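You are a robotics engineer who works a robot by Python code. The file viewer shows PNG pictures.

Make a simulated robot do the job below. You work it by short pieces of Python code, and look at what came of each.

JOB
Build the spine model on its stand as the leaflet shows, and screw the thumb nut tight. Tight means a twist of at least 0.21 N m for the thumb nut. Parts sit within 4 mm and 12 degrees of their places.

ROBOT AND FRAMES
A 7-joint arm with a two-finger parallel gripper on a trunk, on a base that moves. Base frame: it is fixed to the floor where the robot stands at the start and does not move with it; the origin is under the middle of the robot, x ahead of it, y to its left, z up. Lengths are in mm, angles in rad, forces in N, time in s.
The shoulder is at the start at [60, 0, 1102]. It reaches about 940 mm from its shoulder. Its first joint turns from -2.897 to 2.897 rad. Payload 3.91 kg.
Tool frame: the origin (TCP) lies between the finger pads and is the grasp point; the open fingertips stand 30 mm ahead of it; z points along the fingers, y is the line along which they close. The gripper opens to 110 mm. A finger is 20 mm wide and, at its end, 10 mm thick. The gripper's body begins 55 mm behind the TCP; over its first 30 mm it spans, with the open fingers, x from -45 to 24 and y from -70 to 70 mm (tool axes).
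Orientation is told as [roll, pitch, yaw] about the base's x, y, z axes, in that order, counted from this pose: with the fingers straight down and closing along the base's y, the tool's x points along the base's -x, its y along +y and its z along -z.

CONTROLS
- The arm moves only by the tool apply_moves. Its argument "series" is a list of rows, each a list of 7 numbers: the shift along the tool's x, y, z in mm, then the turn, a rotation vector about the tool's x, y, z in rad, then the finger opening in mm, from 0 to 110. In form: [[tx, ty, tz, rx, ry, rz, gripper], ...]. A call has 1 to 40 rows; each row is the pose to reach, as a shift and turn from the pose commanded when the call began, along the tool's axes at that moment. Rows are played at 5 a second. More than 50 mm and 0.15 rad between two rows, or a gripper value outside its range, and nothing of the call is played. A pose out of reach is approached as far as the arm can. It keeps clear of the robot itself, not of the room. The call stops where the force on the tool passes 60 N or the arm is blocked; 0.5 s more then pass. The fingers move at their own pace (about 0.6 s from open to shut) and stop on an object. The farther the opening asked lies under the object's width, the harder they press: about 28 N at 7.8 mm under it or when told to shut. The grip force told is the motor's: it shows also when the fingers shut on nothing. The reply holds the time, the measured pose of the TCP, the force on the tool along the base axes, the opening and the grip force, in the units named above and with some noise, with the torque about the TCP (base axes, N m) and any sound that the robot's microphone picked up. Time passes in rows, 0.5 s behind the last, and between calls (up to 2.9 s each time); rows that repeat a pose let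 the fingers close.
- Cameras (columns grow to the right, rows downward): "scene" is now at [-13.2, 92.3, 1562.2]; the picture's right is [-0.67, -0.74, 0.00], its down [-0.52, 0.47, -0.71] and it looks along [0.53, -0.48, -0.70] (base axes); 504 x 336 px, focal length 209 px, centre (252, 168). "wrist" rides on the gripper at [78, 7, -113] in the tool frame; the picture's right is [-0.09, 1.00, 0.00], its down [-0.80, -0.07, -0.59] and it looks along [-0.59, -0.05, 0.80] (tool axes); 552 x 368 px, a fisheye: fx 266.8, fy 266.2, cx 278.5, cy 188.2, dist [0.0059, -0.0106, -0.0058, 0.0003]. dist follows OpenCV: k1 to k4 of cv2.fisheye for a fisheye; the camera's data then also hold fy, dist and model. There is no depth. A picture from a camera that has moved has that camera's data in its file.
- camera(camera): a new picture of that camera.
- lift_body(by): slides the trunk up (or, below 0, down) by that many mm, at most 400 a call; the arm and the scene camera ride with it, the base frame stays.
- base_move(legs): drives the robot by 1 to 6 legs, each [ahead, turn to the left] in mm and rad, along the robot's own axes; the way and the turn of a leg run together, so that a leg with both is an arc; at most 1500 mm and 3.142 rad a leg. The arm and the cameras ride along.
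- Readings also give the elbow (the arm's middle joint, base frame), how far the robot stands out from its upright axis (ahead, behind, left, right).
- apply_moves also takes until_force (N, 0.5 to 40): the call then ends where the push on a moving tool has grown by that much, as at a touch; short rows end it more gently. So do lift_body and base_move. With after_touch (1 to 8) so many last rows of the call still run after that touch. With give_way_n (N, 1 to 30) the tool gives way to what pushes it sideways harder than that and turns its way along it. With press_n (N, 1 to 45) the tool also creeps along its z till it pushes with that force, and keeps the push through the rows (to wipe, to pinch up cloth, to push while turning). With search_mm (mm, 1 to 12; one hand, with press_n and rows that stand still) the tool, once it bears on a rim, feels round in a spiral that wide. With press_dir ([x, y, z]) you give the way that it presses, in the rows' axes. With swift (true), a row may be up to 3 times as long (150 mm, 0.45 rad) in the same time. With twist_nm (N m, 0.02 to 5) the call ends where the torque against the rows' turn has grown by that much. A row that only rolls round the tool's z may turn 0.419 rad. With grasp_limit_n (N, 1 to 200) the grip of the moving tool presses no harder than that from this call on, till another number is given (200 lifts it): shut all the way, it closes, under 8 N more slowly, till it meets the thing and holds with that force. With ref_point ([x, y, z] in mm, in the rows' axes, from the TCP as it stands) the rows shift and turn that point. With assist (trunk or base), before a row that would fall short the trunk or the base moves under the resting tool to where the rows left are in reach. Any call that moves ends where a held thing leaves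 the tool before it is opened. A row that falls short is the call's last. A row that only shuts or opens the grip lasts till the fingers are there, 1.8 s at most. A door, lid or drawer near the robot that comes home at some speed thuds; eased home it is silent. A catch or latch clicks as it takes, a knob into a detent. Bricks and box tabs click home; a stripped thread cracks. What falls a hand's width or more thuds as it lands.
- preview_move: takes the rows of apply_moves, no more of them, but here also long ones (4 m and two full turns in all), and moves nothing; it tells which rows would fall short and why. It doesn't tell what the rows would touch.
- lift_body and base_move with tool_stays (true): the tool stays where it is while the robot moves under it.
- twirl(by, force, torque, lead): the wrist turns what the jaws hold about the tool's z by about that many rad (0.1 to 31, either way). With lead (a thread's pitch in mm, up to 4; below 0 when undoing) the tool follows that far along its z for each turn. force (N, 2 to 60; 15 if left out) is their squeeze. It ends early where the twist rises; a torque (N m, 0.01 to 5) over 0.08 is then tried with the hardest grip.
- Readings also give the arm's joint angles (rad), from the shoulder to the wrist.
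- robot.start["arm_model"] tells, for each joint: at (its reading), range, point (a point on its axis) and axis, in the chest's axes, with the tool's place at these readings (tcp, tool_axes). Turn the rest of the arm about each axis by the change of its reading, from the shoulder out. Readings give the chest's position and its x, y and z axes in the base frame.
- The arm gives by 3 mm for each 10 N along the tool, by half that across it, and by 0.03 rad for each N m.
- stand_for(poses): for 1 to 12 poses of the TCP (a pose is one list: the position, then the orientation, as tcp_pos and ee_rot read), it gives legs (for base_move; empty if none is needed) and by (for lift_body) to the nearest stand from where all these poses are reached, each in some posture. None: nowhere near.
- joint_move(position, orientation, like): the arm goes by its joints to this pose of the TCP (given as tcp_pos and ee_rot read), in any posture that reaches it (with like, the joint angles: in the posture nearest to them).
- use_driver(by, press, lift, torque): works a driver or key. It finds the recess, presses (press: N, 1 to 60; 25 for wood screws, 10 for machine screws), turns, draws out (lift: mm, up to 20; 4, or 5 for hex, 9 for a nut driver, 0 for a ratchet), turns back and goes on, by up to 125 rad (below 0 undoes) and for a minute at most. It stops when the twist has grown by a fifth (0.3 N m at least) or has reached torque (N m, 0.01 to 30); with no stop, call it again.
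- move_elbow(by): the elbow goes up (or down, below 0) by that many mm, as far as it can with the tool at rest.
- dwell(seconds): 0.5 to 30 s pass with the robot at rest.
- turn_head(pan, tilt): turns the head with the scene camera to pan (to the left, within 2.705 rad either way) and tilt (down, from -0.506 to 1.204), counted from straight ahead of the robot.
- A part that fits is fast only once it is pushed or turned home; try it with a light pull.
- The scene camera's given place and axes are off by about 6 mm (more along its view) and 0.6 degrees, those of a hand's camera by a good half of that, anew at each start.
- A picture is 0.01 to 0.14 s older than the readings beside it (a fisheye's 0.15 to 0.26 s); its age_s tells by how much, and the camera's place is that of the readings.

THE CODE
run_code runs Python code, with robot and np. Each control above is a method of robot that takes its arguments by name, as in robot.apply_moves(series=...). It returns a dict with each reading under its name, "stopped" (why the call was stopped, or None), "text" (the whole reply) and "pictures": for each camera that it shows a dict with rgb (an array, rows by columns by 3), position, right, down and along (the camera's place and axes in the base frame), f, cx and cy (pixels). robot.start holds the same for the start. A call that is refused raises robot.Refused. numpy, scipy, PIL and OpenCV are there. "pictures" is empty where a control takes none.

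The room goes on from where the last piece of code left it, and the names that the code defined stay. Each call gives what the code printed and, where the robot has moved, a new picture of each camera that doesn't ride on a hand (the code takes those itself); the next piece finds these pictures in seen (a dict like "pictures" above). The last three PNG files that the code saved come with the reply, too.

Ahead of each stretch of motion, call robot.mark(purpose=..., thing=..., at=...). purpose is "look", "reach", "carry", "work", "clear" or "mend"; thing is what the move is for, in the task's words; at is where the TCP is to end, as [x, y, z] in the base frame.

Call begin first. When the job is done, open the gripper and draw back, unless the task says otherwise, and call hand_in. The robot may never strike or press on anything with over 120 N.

Request:
begin()

```text
The code runs in /workdir/runs/start0.
clock: 0.0
tcp_pos: [135.3, -414.0, 1135.1]
ee_rot: [0.0, 0.0, 0.001]
contact_force: [-0.2, 0.2, 0.0]
moment: [0.0, -0.01, 0.04]
finger_gap: 109.9
grasp_force: 0.1
joint angles: [1.243, 0.154, -0.164, 1.909, 0.028, 1.082, -1.417]
elbow: [82.9, -89.7, 1472.8]
trunk travel left (down, up): [-547.0, 63.0]
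robot x, y, heading: [-0.4, -0.2, 0.002]
stands out: [250.0, 250.0, 258.0, 484.0]
chest position: [-0.7, 0.1, 1102.1]
chest axes: [[1.0, 0.0, 0.0], [0.0, 1.0, 0.0001], [0.0, -0.0001, 1.0]]
head pan, tilt: [-0.738, 0.782]
at 0 s; pictures: scene
```

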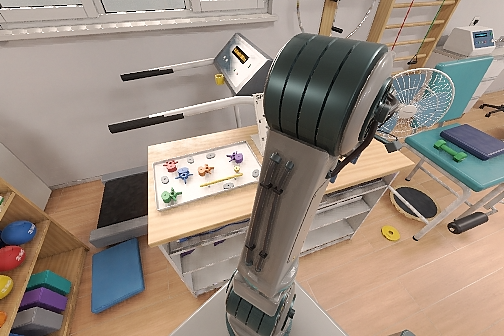

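```python
from PIL import Image
import cv2
print(robot.start.keys())
print(robot.start['arm_model'])
r=robot.camera(camera='scene'); p=r['pictures']['scene']
print({k:v for k,v in p.items() if k!='rgb'})
Image.fromarray(p['rgb']).resize((1512,1008),Image.LANCZOS).save('s0.png')
r=robot.camera(camera='wrist'); w=r['pictures']['wrist']
print({k:v for k,v in w.items() if k!='rgb'})
Image.fromarray(w['rgb']).resize((1656,1104),Image.LANCZOS).save('w0.png')
print(r['text'])
```

```text
dict_keys(['stopped', 'text', 'clock', 'tcp_pos', 'ee_rot', 'contact_force', 'moment', 'finger_gap', 'grasp_force', 'joint angles', 'elbow', 'trunk travel left (down, up)', 'robot x, y, heading', 'stands out', 'chest position', 'chest axes', 'head pan, tilt', 'pictures', 'arm_model'])
{'at': [1.24267, 0.15272, -0.16371, 1.90939, 0.0281, 1.08176, -1.41773], 'range': [[-2.86234, 2.86234], [-1.46608, 2.05949], [-2.56563, 2.56563], [0.03491, 2.56563], [-2.86234, 2.86234], [-2.00713, 2.00713], [-3.00197, 3.00197]], 'point': [[60.0, 0.0, -159.9], [60.0, 0.1, 0.1], [65.6, -16.4, 112.7], [84.7, -91.5, 370.0], [103.6, -206.6, 350.7], [135.6, -414.2, 238.9], [135.6, -414.2, 168.9]], 'axis': [[0.0, -0.0001, -1.0], [0.9466, 0.3223, 0.0], [0.0491, -0.144, 0.9884], [0.9859, 0.1656, -0.0248], [0.1347, -0.8724, -0.4699], [0.9883, 0.1526, 0.0], [0.0, 0.0001, -1.0]], 'slides': [False, False, False, False, False, False, False], 'tcp': [135.6, -414.2, 33.9], 'tool_axes': [[-1.0, -0.0002, 0.0], [-0.0002, 1.0, 0.0001], [0.0, 0.0001, -1.0]]}
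{'position': array([ -13.2,   92.3, 1562.2]), 'right': array([-0.6726, -0.74  ,  0.    ]), 'down': array([-0.5212,  0.4738, -0.7099]), 'along': array([ 0.5253, -0.4774, -0.7043]), 'f': 208.8, 'cx': 252.0, 'cy': 168.0, 'age_s': 0.102}
{'position': array([  55. , -407.5, 1247.5]), 'right': array([8.85e-02, 9.96e-01, 9.00e-04]), 'down': array([ 0.801 , -0.0717,  0.5944]), 'along': array([ 0.5921, -0.052 , -0.8042]), 'f': 266.8, 'cx': 278.5, 'cy': 188.2, 'fy': 266.2, 'dist': array([ 0.0059, -0.0106, -0.0058,  0.0003]), 'model': 'fisheye', 'age_s': 0.204}
taken
at 0 s; pictures: s0.png, w0.png
```

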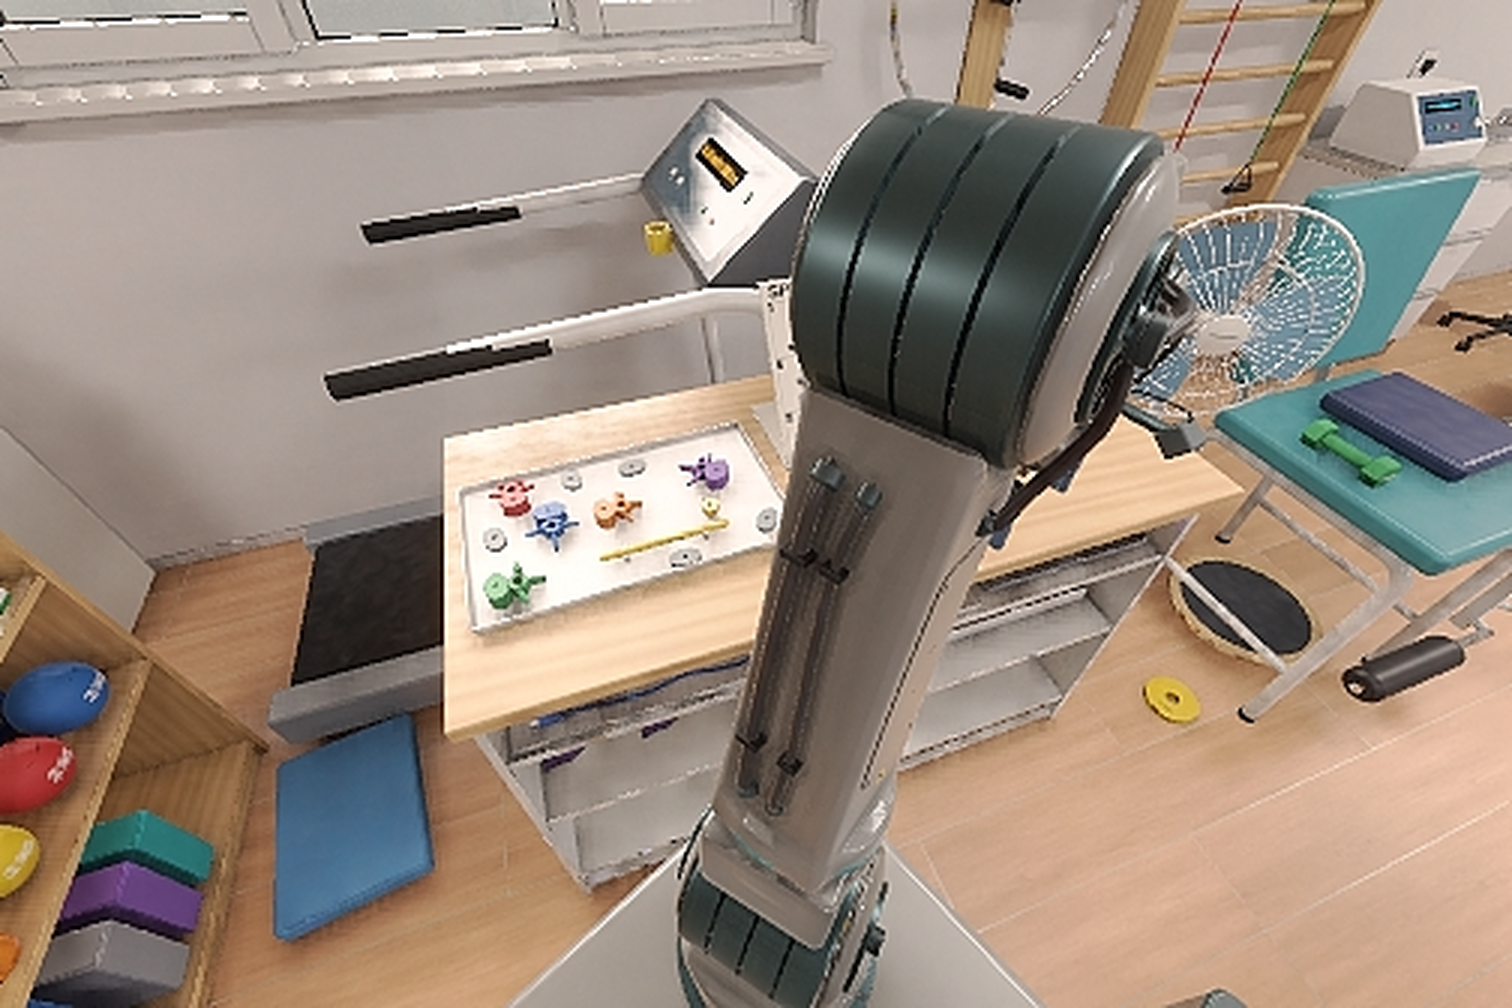

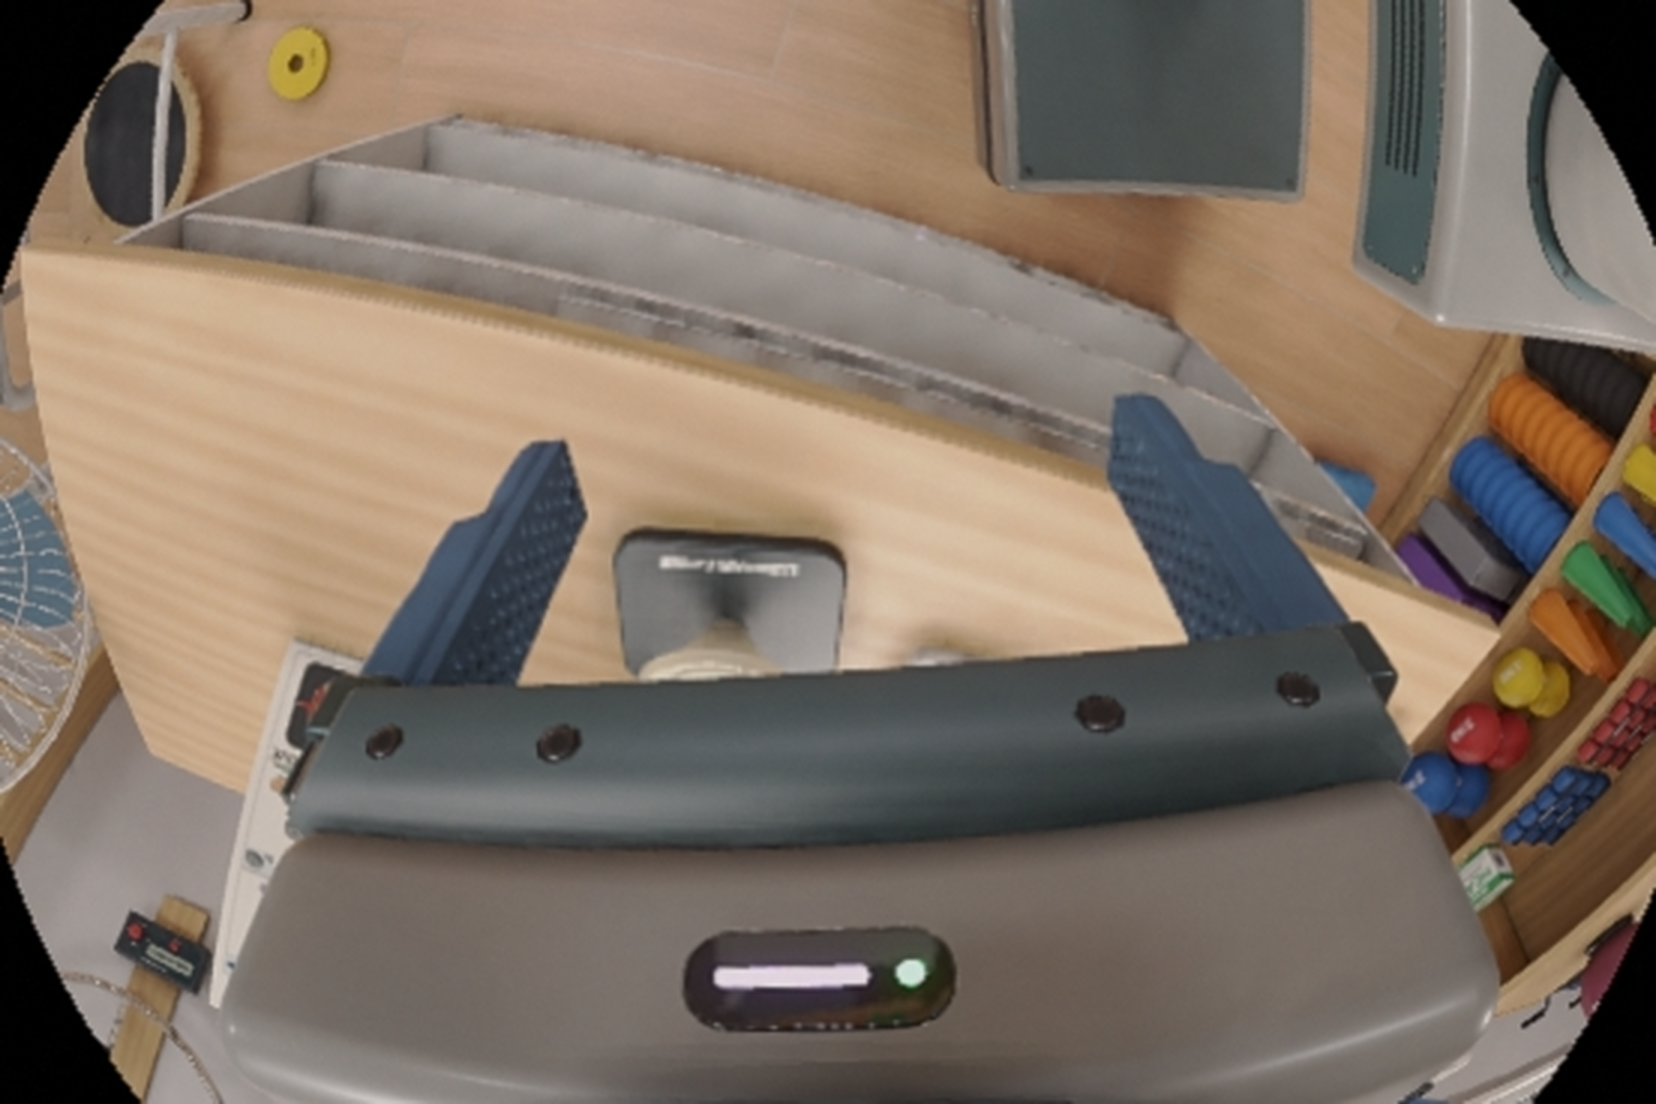

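```python
from scipy.spatial.transform import Rotation as Rot
np.set_printoptions(precision=3,suppress=True,linewidth=150)
def ray(p,u,v):
    if p.get('model')=='fisheye':
        K=np.array([[p['f'],0,p['cx']],[0,p['fy'],p['cy']],[0,0,1]])
        xd=(u-p['cx'])/p['f']; yd=(v-p['cy'])/p['fy']; td=np.hypot(xd,yd); th=td; k=p['dist']
        for _ in range(20):
            f=th*(1+k[0]*th**2+k[1]*th**4+k[2]*th**6+k[3]*th**8)-td
            df=1+3*k[0]*th**2+5*k[1]*th**4+7*k[2]*th**6+9*k[3]*th**8
            th-=f/df
        s=np.sin(th)/max(td,1e-9)
        d=np.array(p['right'])*xd*s+np.array(p['down'])*yd*s+np.array(p['along'])*np.cos(th)
    else:
        d=np.array(p['right'])*(u-p['cx'])/p['f']+np.array(p['down'])*(v-p['cy'])/p['f']+np.array(p['along'])
    return np.array(p['position'],float),d/np.linalg.norm(d)
def proj(p,X):
    X=np.asarray(X,float); d=X-np.array(p['position'])
    x=d@p['right'];y=d@p['down'];z=d@p['along']
    if p.get('model')=='fisheye':
        r=np.hypot(x,y); th=np.arctan2(r,z); k=p['dist']
        td=th*(1+k[0]*th**2+k[1]*th**4+k[2]*th**6+k[3]*th**8)
        return np.stack([p['cx']+p['f']*td*x/np.maximum(r,1e-9),p['cy']+p['fy']*td*y/np.maximum(r,1e-9)],-1)
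    return np.stack([p['cx']+p['f']*x/z,p['cy']+p['f']*y/z],-1)
def onz(p,u,v,z):
    o,d=ray(p,u,v); return o+d*(z-o[2])/d[2]
def tri(obs):
    A=np.zeros((3,3));b=np.zeros(3)
    rs=[ray(*o) for o in obs]
    for o,d in rs:
        M=np.eye(3)-np.outer(d,d);A+=M;b+=M@o
    X=np.linalg.solve(A,b)
    return X,[np.linalg.norm(np.cross(X-o,d)) for o,d in rs]
S0,W0=p,w
print(tri([(S0,446/3,735/3),(W0,1497/3,632/3)]))
print(tri([(S0,1243/3,492/3),(W0,22/3,247/3)]))
print(tri([(S0,1172/3,698/3),(W0,297/3,63/3)]))
```

```text
(array([470.067, 139.051, 857.482]), [np.float64(2.1272230290079777), np.float64(2.127223029008005)])
(array([   -0.27 , -1029.722,   833.906]), [np.float64(1.3334049595387503), np.float64(1.333404959539025)])
(array([ -150.99 , -1291.279,     5.346]), [np.float64(1.9200070234526152), np.float64(1.9200070234524889)])
at 0 s; pictures: none, as the robot has not moved
```

```python
zt=848
for n,(u,v) in dict(tl=(445,437),trayFL=(473,632),trayBL=(459,487),trayBR=(740,424),leafbase=(752,410),leafb2=(788,462),tableback=(770,375),green=(505,595),red=(512,497),blue=(550,520),orange=(612,510),purple=(710,472),nut=(710,507)).items():
    print(n,onz(S0,u/3,v/3,zt))
for n,(u,v) in dict(s1=(615,535),s2=(845,540),s3=(625,675),s4=(840,668),thing=(940,660),l1=(297,642),l2=(362,655),tb=(150,750),tb2=(245,792)).items():
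    print(n,onz(W0,u/3,v/3,zt))
Image.fromarray(S0['rgb'][85:220,140:290]).resize((1500,1350),Image.BICUBIC).save('s0c.png')
Image.fromarray(W0['rgb'][160:345,50:340]).resize((1450,925),Image.BICUBIC).save('w0c.png')
```

```text
tl [1026.767  -90.324  848.   ]
trayFL [594.468  53.402 848.   ]
trayBL [881.695 -53.031 848.   ]
trayBR [ 695.656 -511.766  848.   ]
leafbase [ 712.994 -557.388  848.   ]
leafb2 [ 558.731 -502.563  848.   ]
tableback [ 777.14  -664.653  848.   ]
green [622.865  -6.811 848.   ]
red [ 800.231 -107.124  848.   ]
blue [ 711.625 -127.11   848.   ]
orange [ 664.671 -211.767  848.   ]
purple [ 629.674 -385.871  848.   ]
nut [ 564.252 -332.353  848.   ]
s1 [ 314.204 -567.305  848.   ]
s2 [ 331.111 -425.94   848.   ]
s3 [ 433.619 -591.773  848.   ]
s4 [ 438.053 -438.119  848.   ]
thing [ 437.108 -368.913  848.   ]
l1 [ 387.882 -872.491  848.   ]
l2 [ 403.887 -809.953  848.   ]
tb [  541.39  -1233.089   848.   ]
tb2 [  599.033 -1100.601   848.   ]
at 0 s; pictures: s0c.png, w0c.png
```

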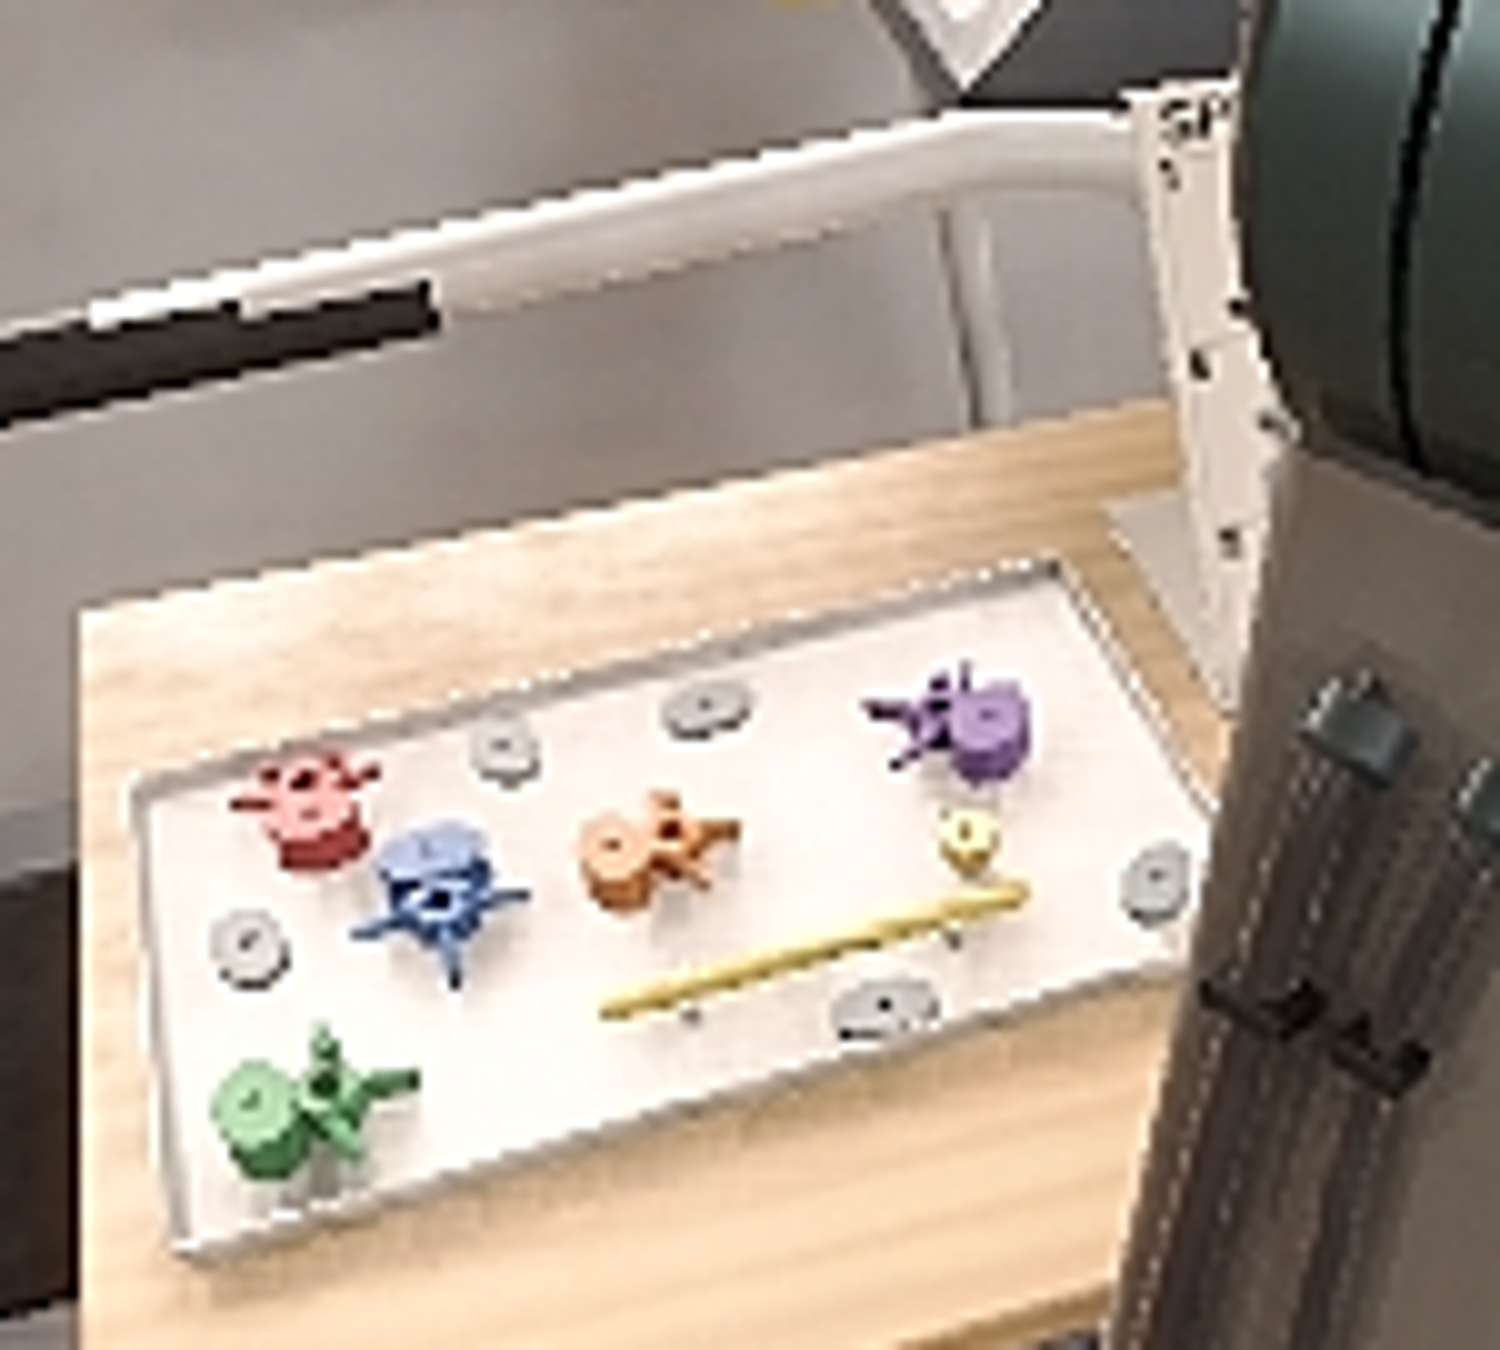

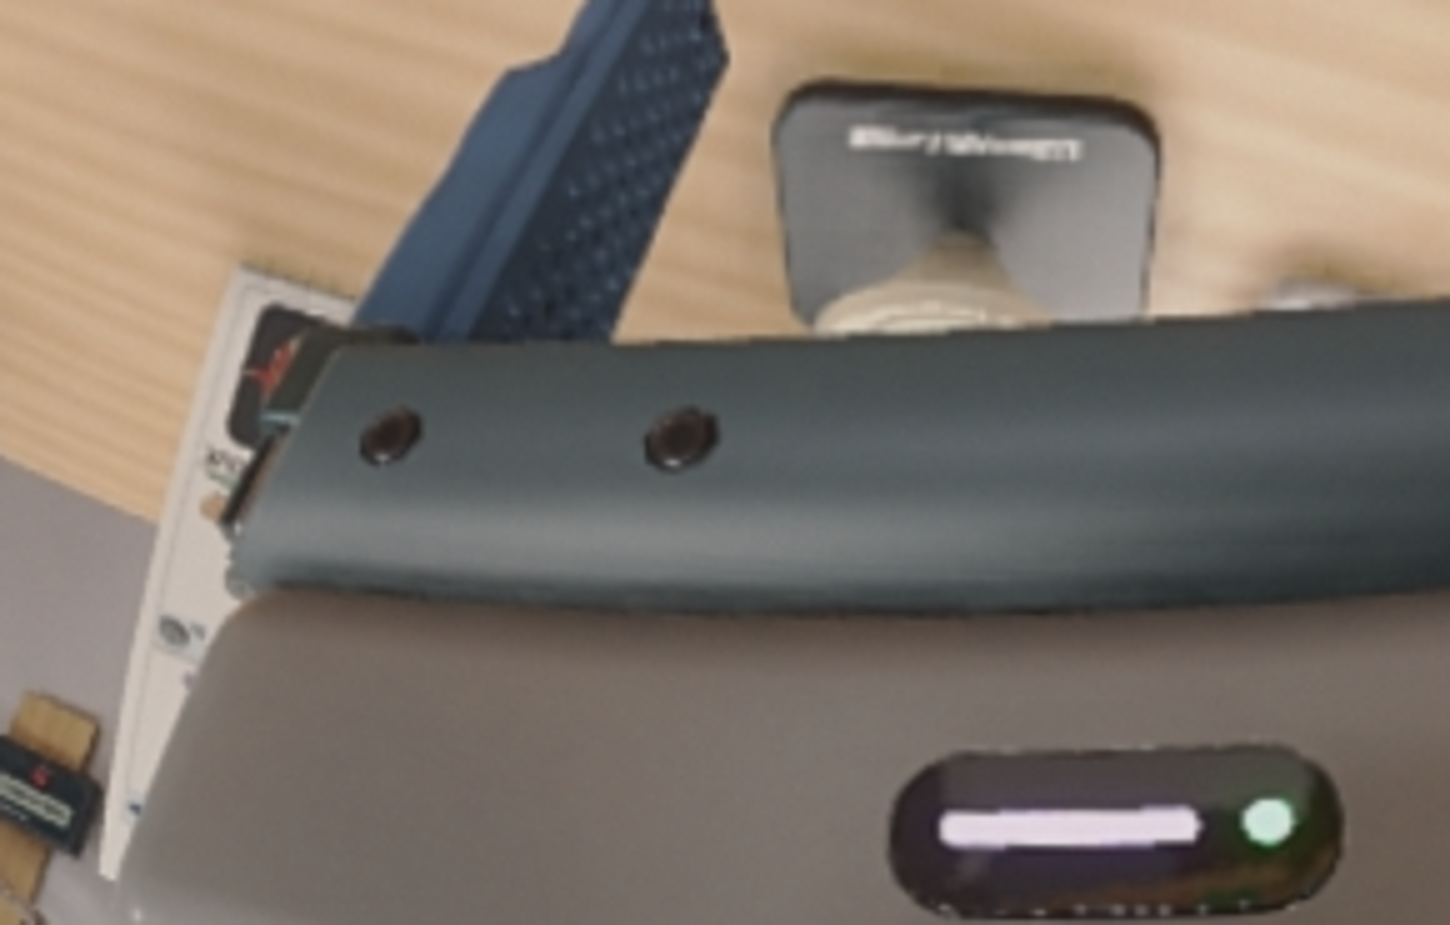

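```python
robot.mark(purpose='reach',thing='spine model parts on the table',at=[54,-451,1135])
r=robot.base_move(legs=[[85,-0.384]])
print(r['text'])
r=robot.camera(camera='scene'); S1=r['pictures']['scene']
Image.fromarray(S1['rgb']).resize((1512,1008),Image.LANCZOS).save('s1.png')
r=robot.camera(camera='wrist'); W1=r['pictures']['wrist']
Image.fromarray(W1['rgb']).resize((1656,1104),Image.LANCZOS).save('w1.png')
```

```text
clock: 1.8
tcp_pos: [54.3, -450.8, 1136.0]
ee_rot: [0.002, 0.0, -0.38]
contact_force: [0.8, -0.5, 0.1]
moment: [0.0, 0.0, 0.02]
finger_gap: 109.9
grasp_force: 0.0
joint angles: [1.243, 0.154, -0.164, 1.909, 0.028, 1.08, -1.417]
elbow: [126.7, -132.0, 1473.4]
trunk travel left (down, up): [-547.0, 63.0]
robot x, y, heading: [82.5, -13.7, -0.377]
stands out: [257.0, 257.0, 258.0, 484.0]
chest position: [83.1, -14.5, 1100.9]
chest axes: [[0.9282, -0.3721, -0.0001], [0.3721, 0.9282, 0.0001], [0.0, -0.0001, 1.0]]
head pan, tilt: [-0.738, 0.782]
at 2 s; pictures: scene, s1.png, w1.png
```

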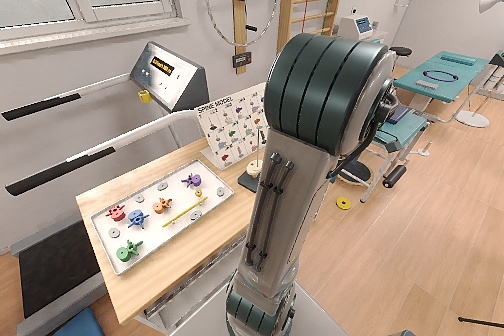

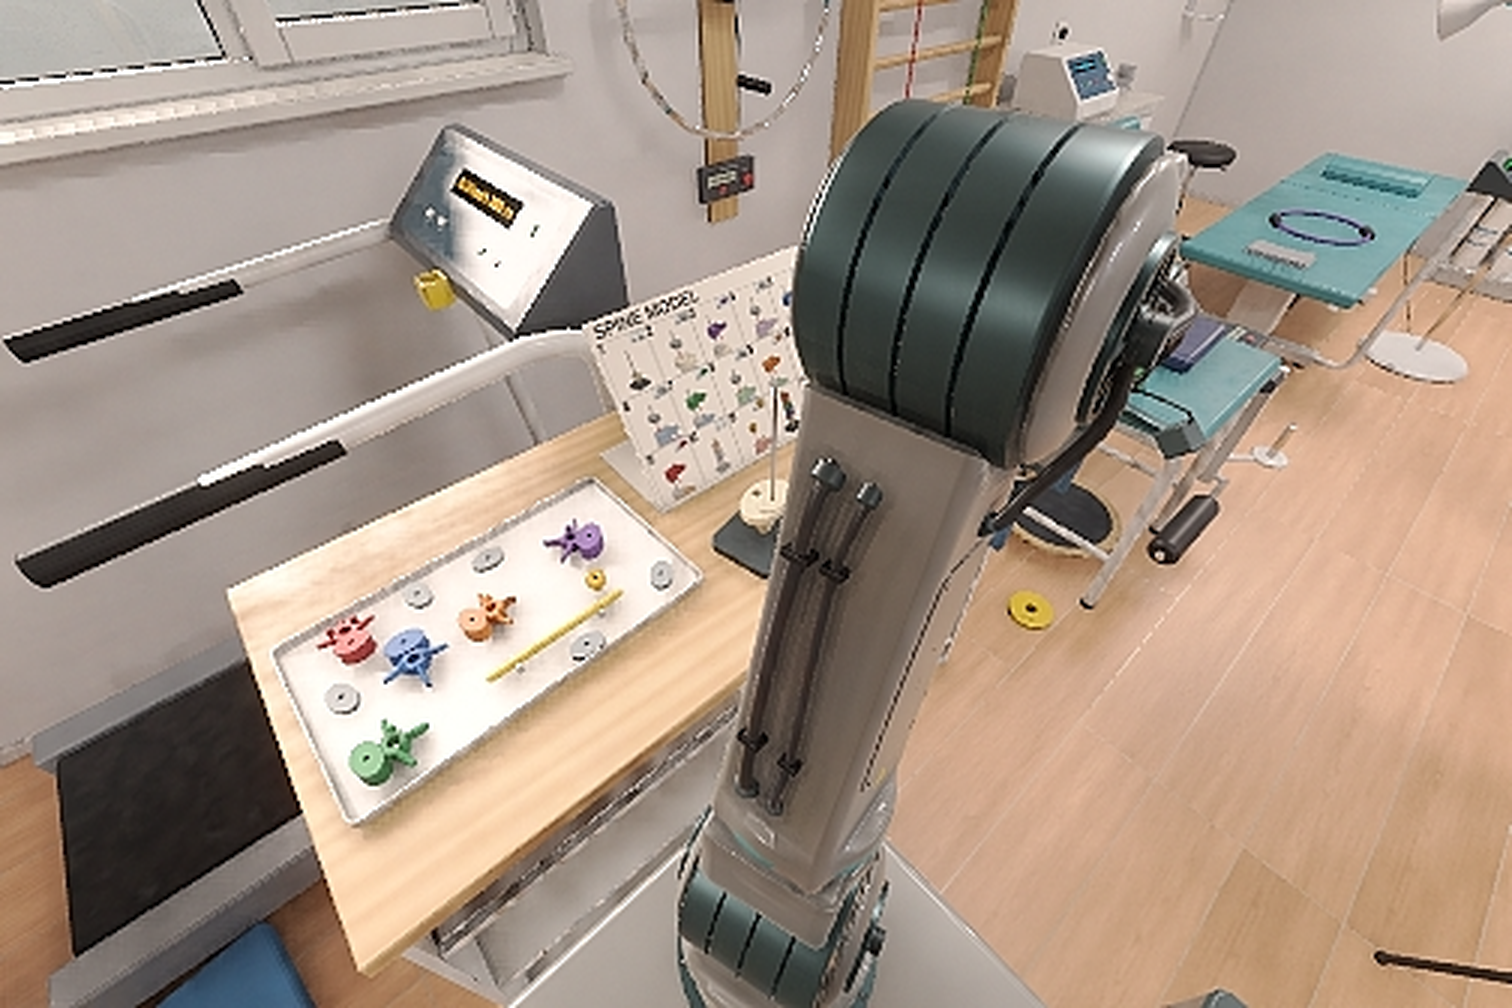

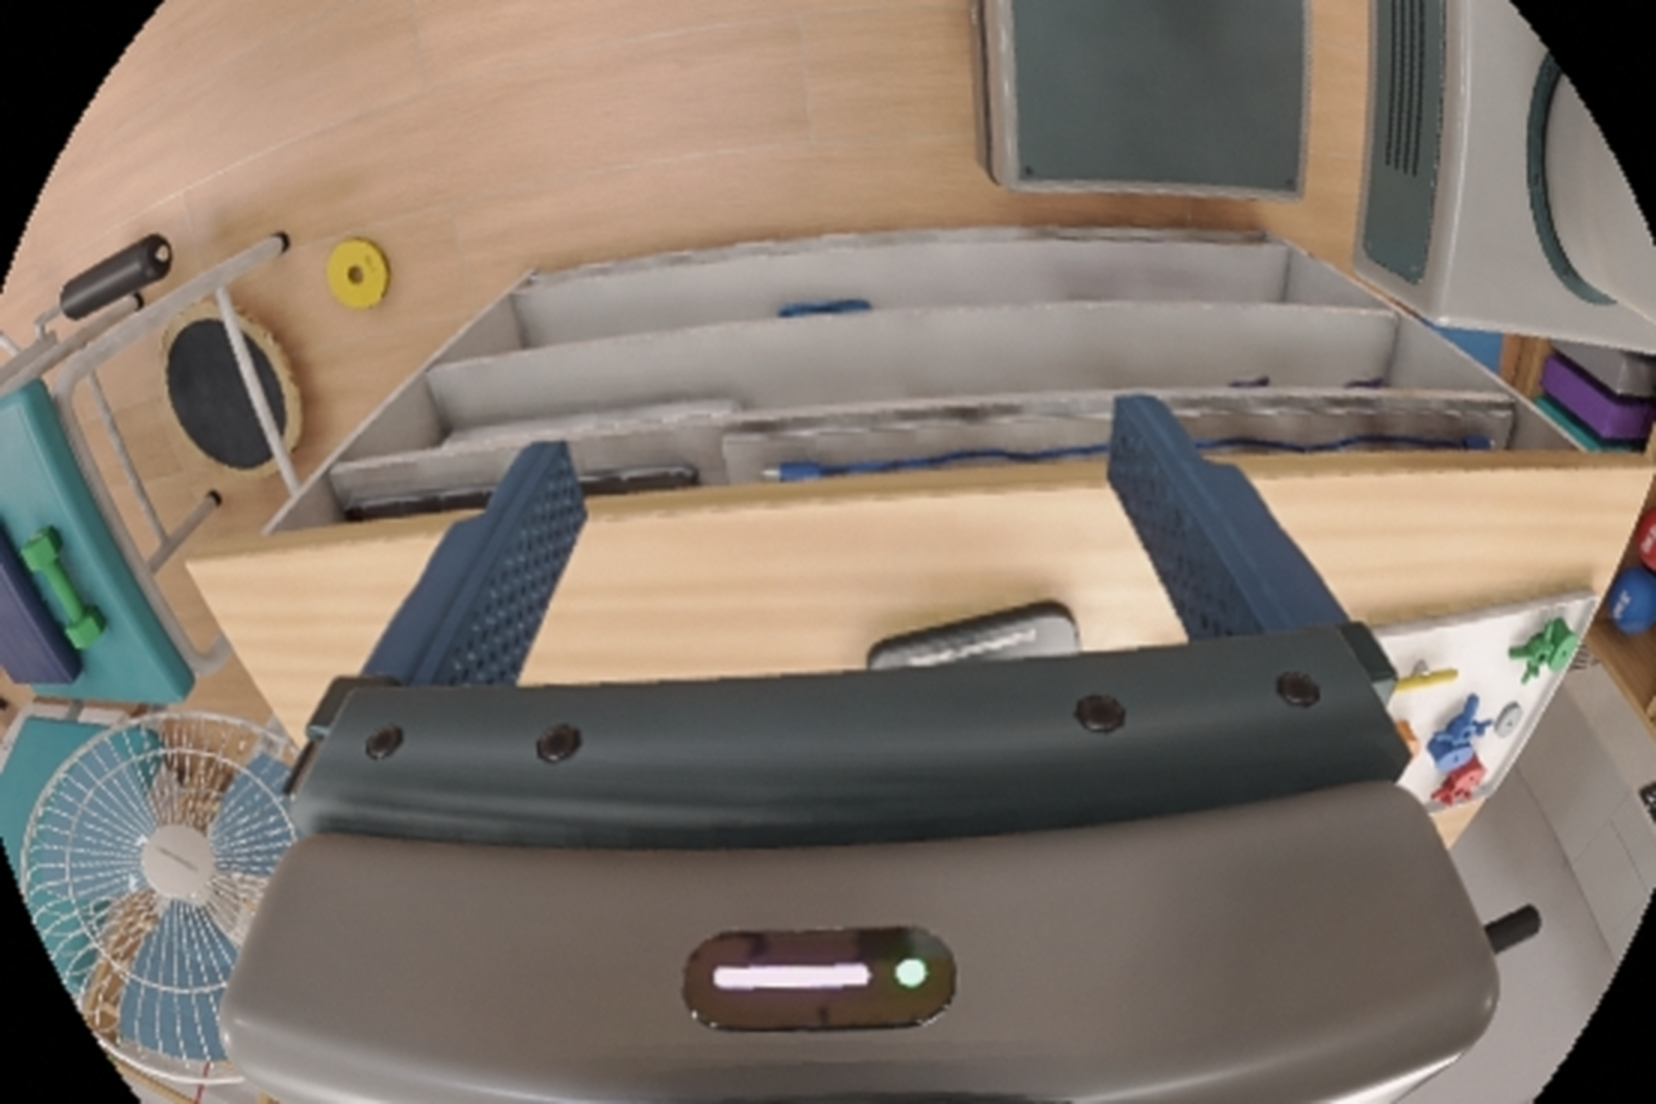

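```python
def crop(P,box,s,name,interp=Image.BICUBIC):
    x0,y0,x1,y1=box
    Image.fromarray(P['rgb'][y0:y1,x0:x1]).resize(((x1-x0)*s,(y1-y0)*s),interp).save(name)
def avg(cam,n=4):
    ps=[robot.camera(camera=cam)['pictures'][cam] for _ in range(n)]
    P=dict(ps[-1]); P['rgb']=np.mean([q['rgb'].astype(float) for q in ps],0).round().astype(np.uint8)
    for k in ['position','right','down','along']: P[k]=np.mean([q[k] for q in ps],0)
    return P
S1=avg('scene',4)
crop(S1,(185,75,285,200),10,'a.png')
crop(S1,(85,155,240,280),10,'b.png')
print(S1['position'],S1['along'])
print(tri([(S1,364/3,975/3),(S0,446/3,735/3),(W0,1497/3,632/3)]))
print(tri([(W1,187/3,562/3),(S0,1243/3,492/3),(W0,22/3,247/3)]))
print(tri([(S1,582/3,324/3),(S0,758/3,283/3)]))
print(tri([(S1,660/3,512/3),(S0,788/3,468/3)]))
for z in (845,): 
    print(onz(S1,660/3,512/3,z),onz(S1,712/3,543/3,z+10),onz(S1,771/3,497/3,z+100))
```

```text
[ 104.6   74.8 1562.2] [ 0.31  -0.639 -0.704]
(array([469.712, 138.526, 857.858]), [np.float64(0.5144738541711158), np.float64(2.152636906345305), np.float64(2.1611495339181546)])
(array([   3.288, -981.608,  866.799]), [np.float64(4.022848075144404), np.float64(4.803959746163997), np.float64(0.7845939346674285)])
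(array([ 667.884, -531.938, 1126.17 ]), [np.float64(1.5579047822359973), np.float64(1.5579047822356817)])
(array([ 556.49 , -499.987,  836.16 ]), [np.float64(0.9994626832691318), np.float64(0.9994626832688891)])
[ 550.781 -491.745  845.   ] [ 438.981 -462.244  855.   ] [ 363.182 -506.659  945.   ]
at 2 s; pictures: a.png, b.png
```

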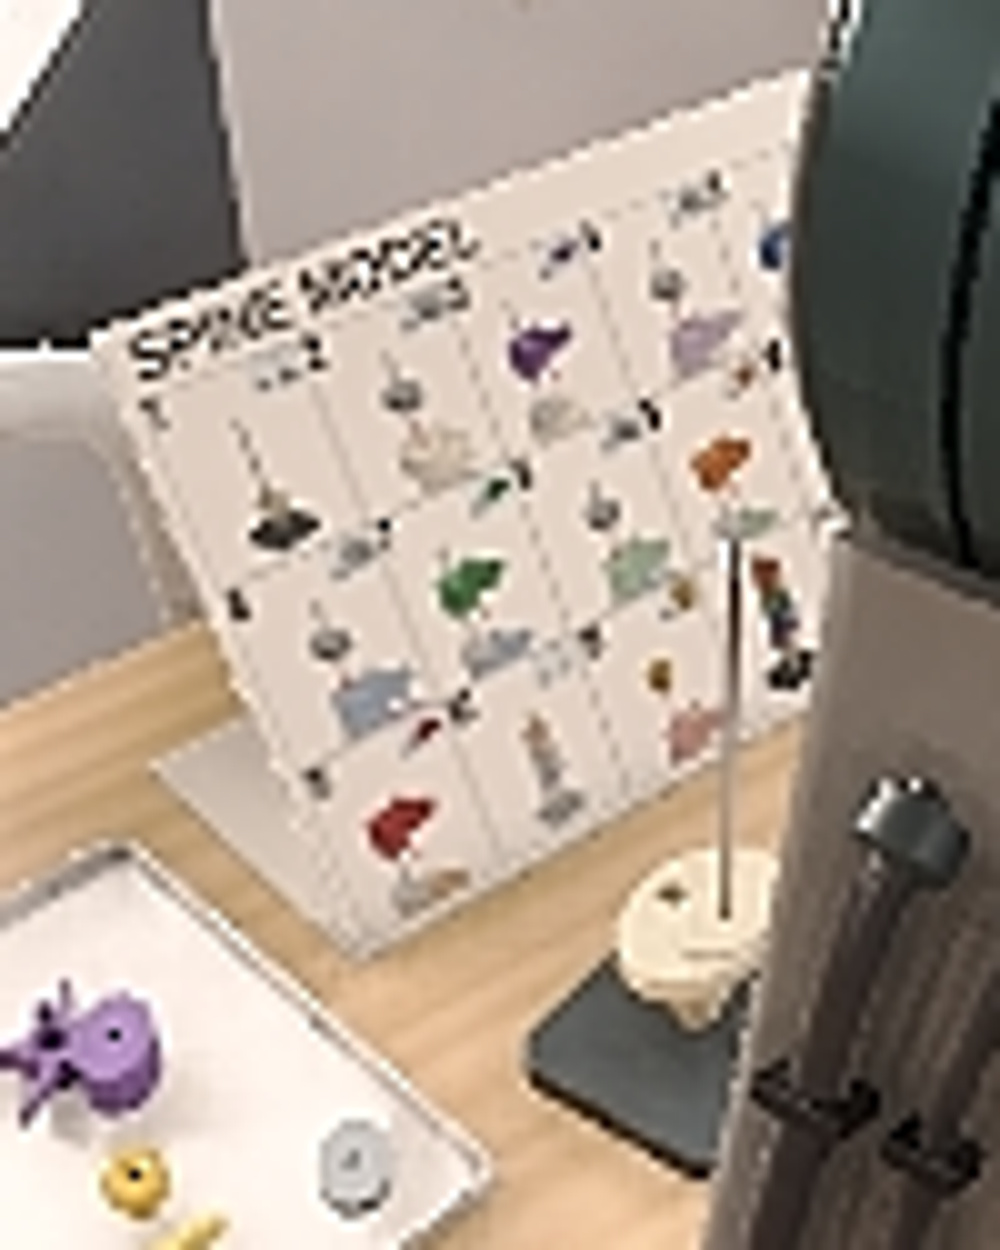

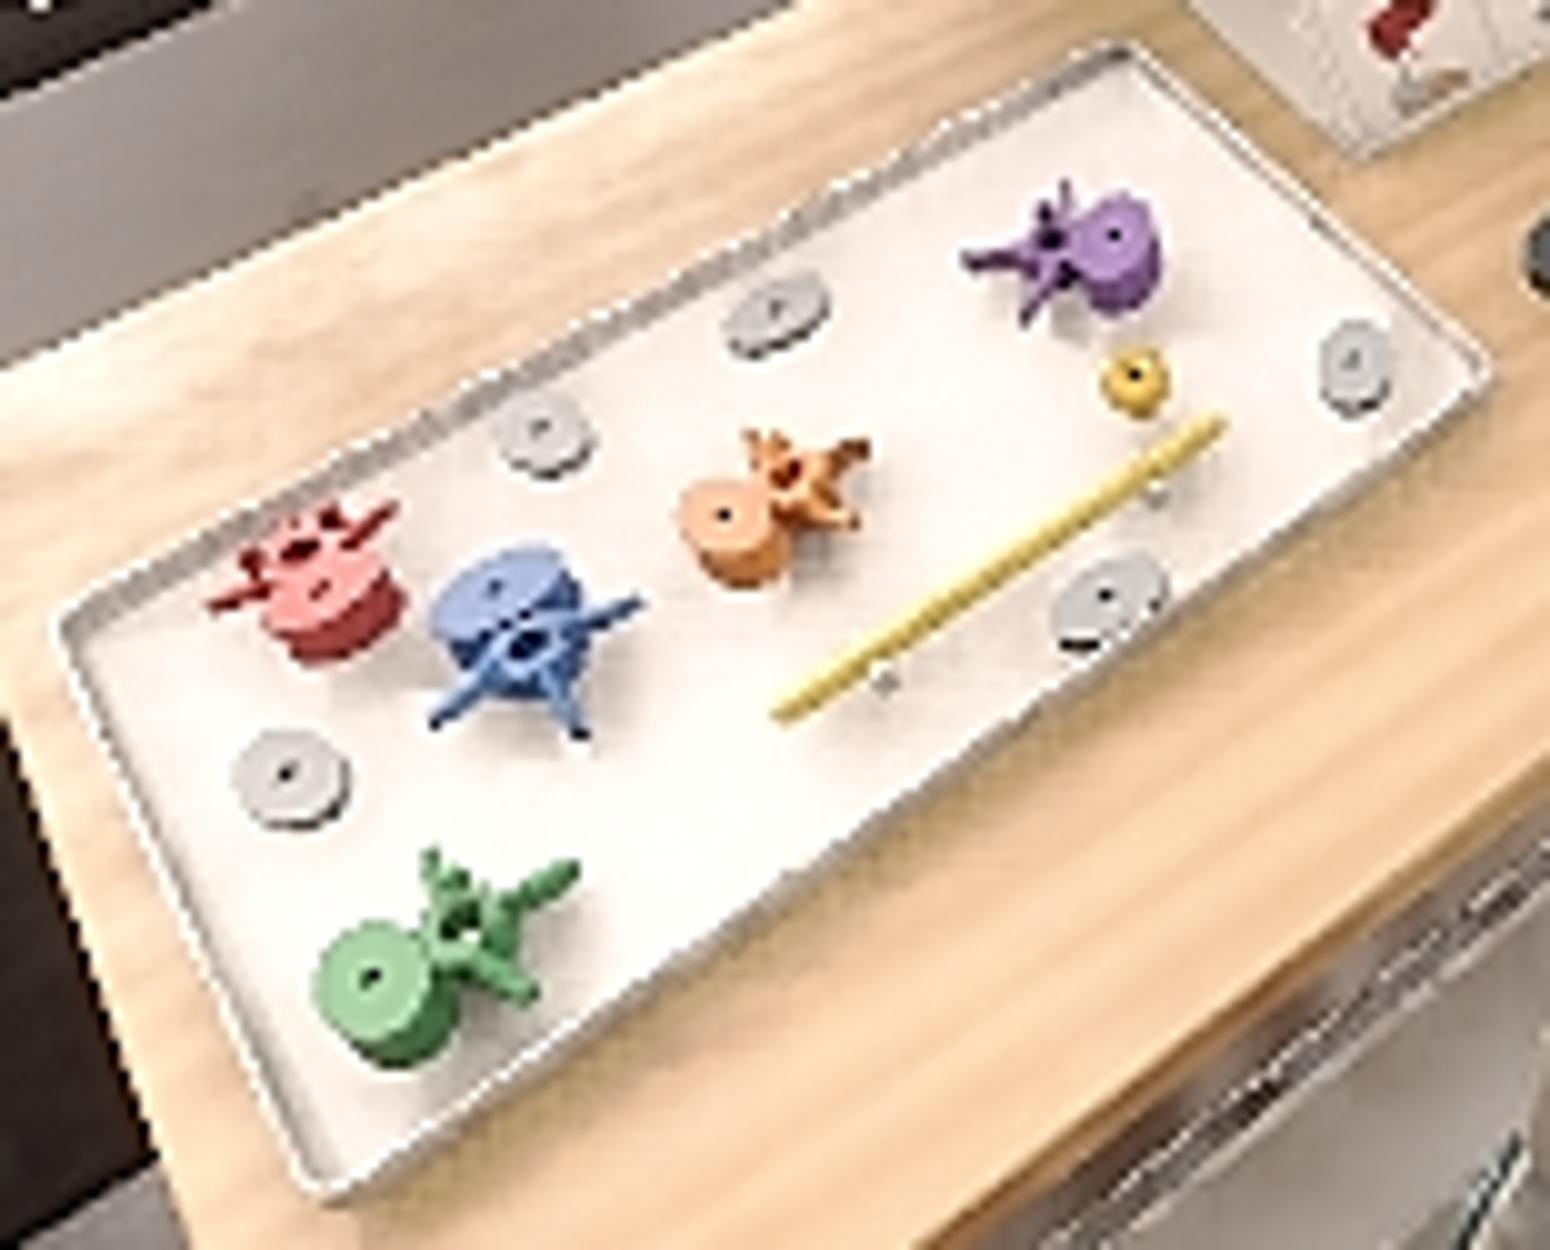

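```python
R0=np.diag([-1.,1,-1])
def Rof(e): return Rot.from_euler('xyz',e).as_matrix()@R0
def eul(R): return Rot.from_matrix(R@R0.T).as_euler('xyz')
def RT(psi,al): return Rof([0,-al,psi])
ST={}
def upd(r,cmd=None):
    ST['r']=r; ST['p']=np.array(r['tcp_pos'],float); ST['R']=Rof(r['ee_rot']); ST['q']=np.array(r['joint angles'])
    if cmd is None: ST['cp'],ST['cR']=ST['p'].copy(),ST['R'].copy()
    else: ST['cp'],ST['cR']=np.array(cmd[0],float),cmd[1]
rr=robot.camera(camera='wrist'); print(rr.keys())
ST.update(cp=np.array([54.3,-450.8,1135.5]),cR=Rof([0,0,-0.38]),g=110.)
def rows_of(poses):
    out=[]
    for P,R,g in poses:
        t=ST['cR'].T@(np.asarray(P,float)-ST['cp']); rv=Rot.from_matrix(ST['cR'].T@R).as_rotvec()
        out.append([float(x) for x in [*t,*rv,g]])
    return out
def path(wps,v=40.,w=0.125,blend=40.,ease=True,start=None):
    """wps: list of (pos,R,grip). Corners are rounded, the ends eased."""
    pts=[start or (ST['cp'],ST['cR'],ST['g'])]+[(np.asarray(a,float),b,c) for a,b,c in wps]
    Ps=[];Qs=[];Gs=[]
    for (a,Ra,ga),(b,Rb,gb) in zip(pts[:-1],pts[1:]):
        rv=Rot.from_matrix(Rb@Ra.T).as_rotvec()
        n=max(2,int(np.ceil(40*max(np.linalg.norm(b-a)/v,np.linalg.norm(rv)/w))))
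        for s in np.arange(n)/n:
            Ps.append(a+(b-a)*s);Qs.append((Rot.from_rotvec(rv*s)*Rot.from_matrix(Ra)).as_quat());Gs.append(ga+(gb-ga)*s)
    Ps.append(pts[-1][0]);Qs.append(Rot.from_matrix(pts[-1][1]).as_quat());Gs.append(pts[-1][2])
    Ps=np.array(Ps);Qs=np.array(Qs);Gs=np.array(Gs)
    for i in range(1,len(Qs)):
        if Qs[i]@Qs[i-1]<0: Qs[i]*=-1
    N=len(Ps); h=int(blend/v*40)
    P2=Ps.copy();Q2=Qs.copy()
    for i in range(N):
        k=min(h,i,N-1-i); P2[i]=Ps[i-k:i+k+1].mean(0);Q2[i]=Qs[i-k:i+k+1].mean(0)
    L=(N-1)/40
    n=int(np.ceil(L+(1.5 if ease else 0)))
    sp=np.ones(n)
    if ease and n>=4: sp[0]=0.5;sp[-1]=0.3;sp[-2]=0.7
    s=np.cumsum(sp)/sp.sum()
    out=[]
    for x in s:
        i=int(round(x*(N-1))); out.append((P2[i],Rot.from_quat(Q2[i]).as_matrix(),float(Gs[i])))
    return out
def brief(r):
    print('t',r['clock'],'tcp',r['tcp_pos'],'rot',r['ee_rot'],'F',r['contact_force'],'M',r['moment'],'gap',r['finger_gap'],'gf',r['grasp_force'],'\n q',r['joint angles'],'elb',r['elbow'],'stopped',r['stopped'])
def play(poses,verbose=True,**kw):
    for i in range(0,len(poses),40):
        ch=poses[i:i+40]
        r=robot.apply_moves(series=rows_of(ch),**kw)
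        ST['g']=ch[-1][2]
        if r['stopped'] or any(k in kw for k in('press_n','give_way_n','search_mm')):
            upd(r); print(r['text']); return r
        upd(r,ch[-1])
    if verbose: print(r['text'])
    return r
def prev(poses):
    r=robot.preview_move(series=rows_of(poses[:40])); print(r['text']); return r
# rod tip estimate
o,d=ray(S1,258.5,128.8); t=(np.array([365,-508])-o[:2])@d[:2]/(d[:2]@d[:2]); print('rod top',o+d*t)
psi=-0.40
look=path([([368,-660,1112],RT(psi,np.radians(45)),110)])
print(len(look)); prev(look)
```

```text
dict_keys(['stopped', 'text', 'taken', 'pictures'])
rod top [ 361.873 -509.377 1129.543]
11
every row is in reach
at 2 s; pictures: scene
```

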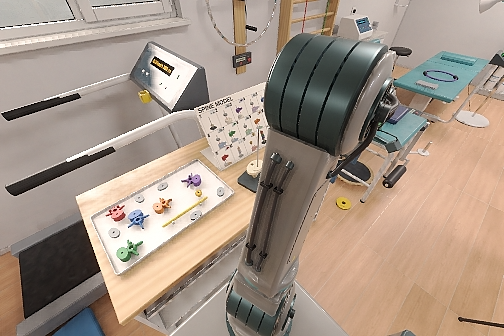

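```python
robot.mark(purpose='look',thing='leaflet',at=[368,-660,1112])
r=play(look)
W2=avg('wrist',6); S2=avg('scene',4)
Image.fromarray(W2['rgb'][::-1,::-1]).resize((1656,1104),Image.LANCZOS).save('w.png')
Image.fromarray(S2['rgb']).resize((1512,1008),Image.LANCZOS).save('s.png')
```

```text
clock: 4.5
tcp_pos: [369.5, -659.8, 1111.5]
ee_rot: [0.005, -0.785, -0.403]
contact_force: [-0.1, -0.1, -0.2]
moment: [-0.02, 0.01, -0.01]
finger_gap: 109.9
grasp_force: 0.1
joint angles: [1.14, 0.618, 0.18, 1.461, 0.815, 0.777, -1.51]
elbow: [154.8, -288.6, 1391.7]
joints allow a turn about the tool's z of: [4.712, -2.618]
trunk travel left (down, up): [-547.0, 63.0]
robot x, y, heading: [82.5, -13.7, -0.379]
stands out: [535.0, 257.0, 258.0, 562.0]
chest position: [83.1, -14.4, 1100.9]
chest axes: [[0.928, -0.3725, 0.0], [0.3725, 0.928, 0.0001], [-0.0001, -0.0001, 1.0]]
head pan, tilt: [-0.738, 0.782]
at 4 s; pictures: scene, w.png, s.png
```

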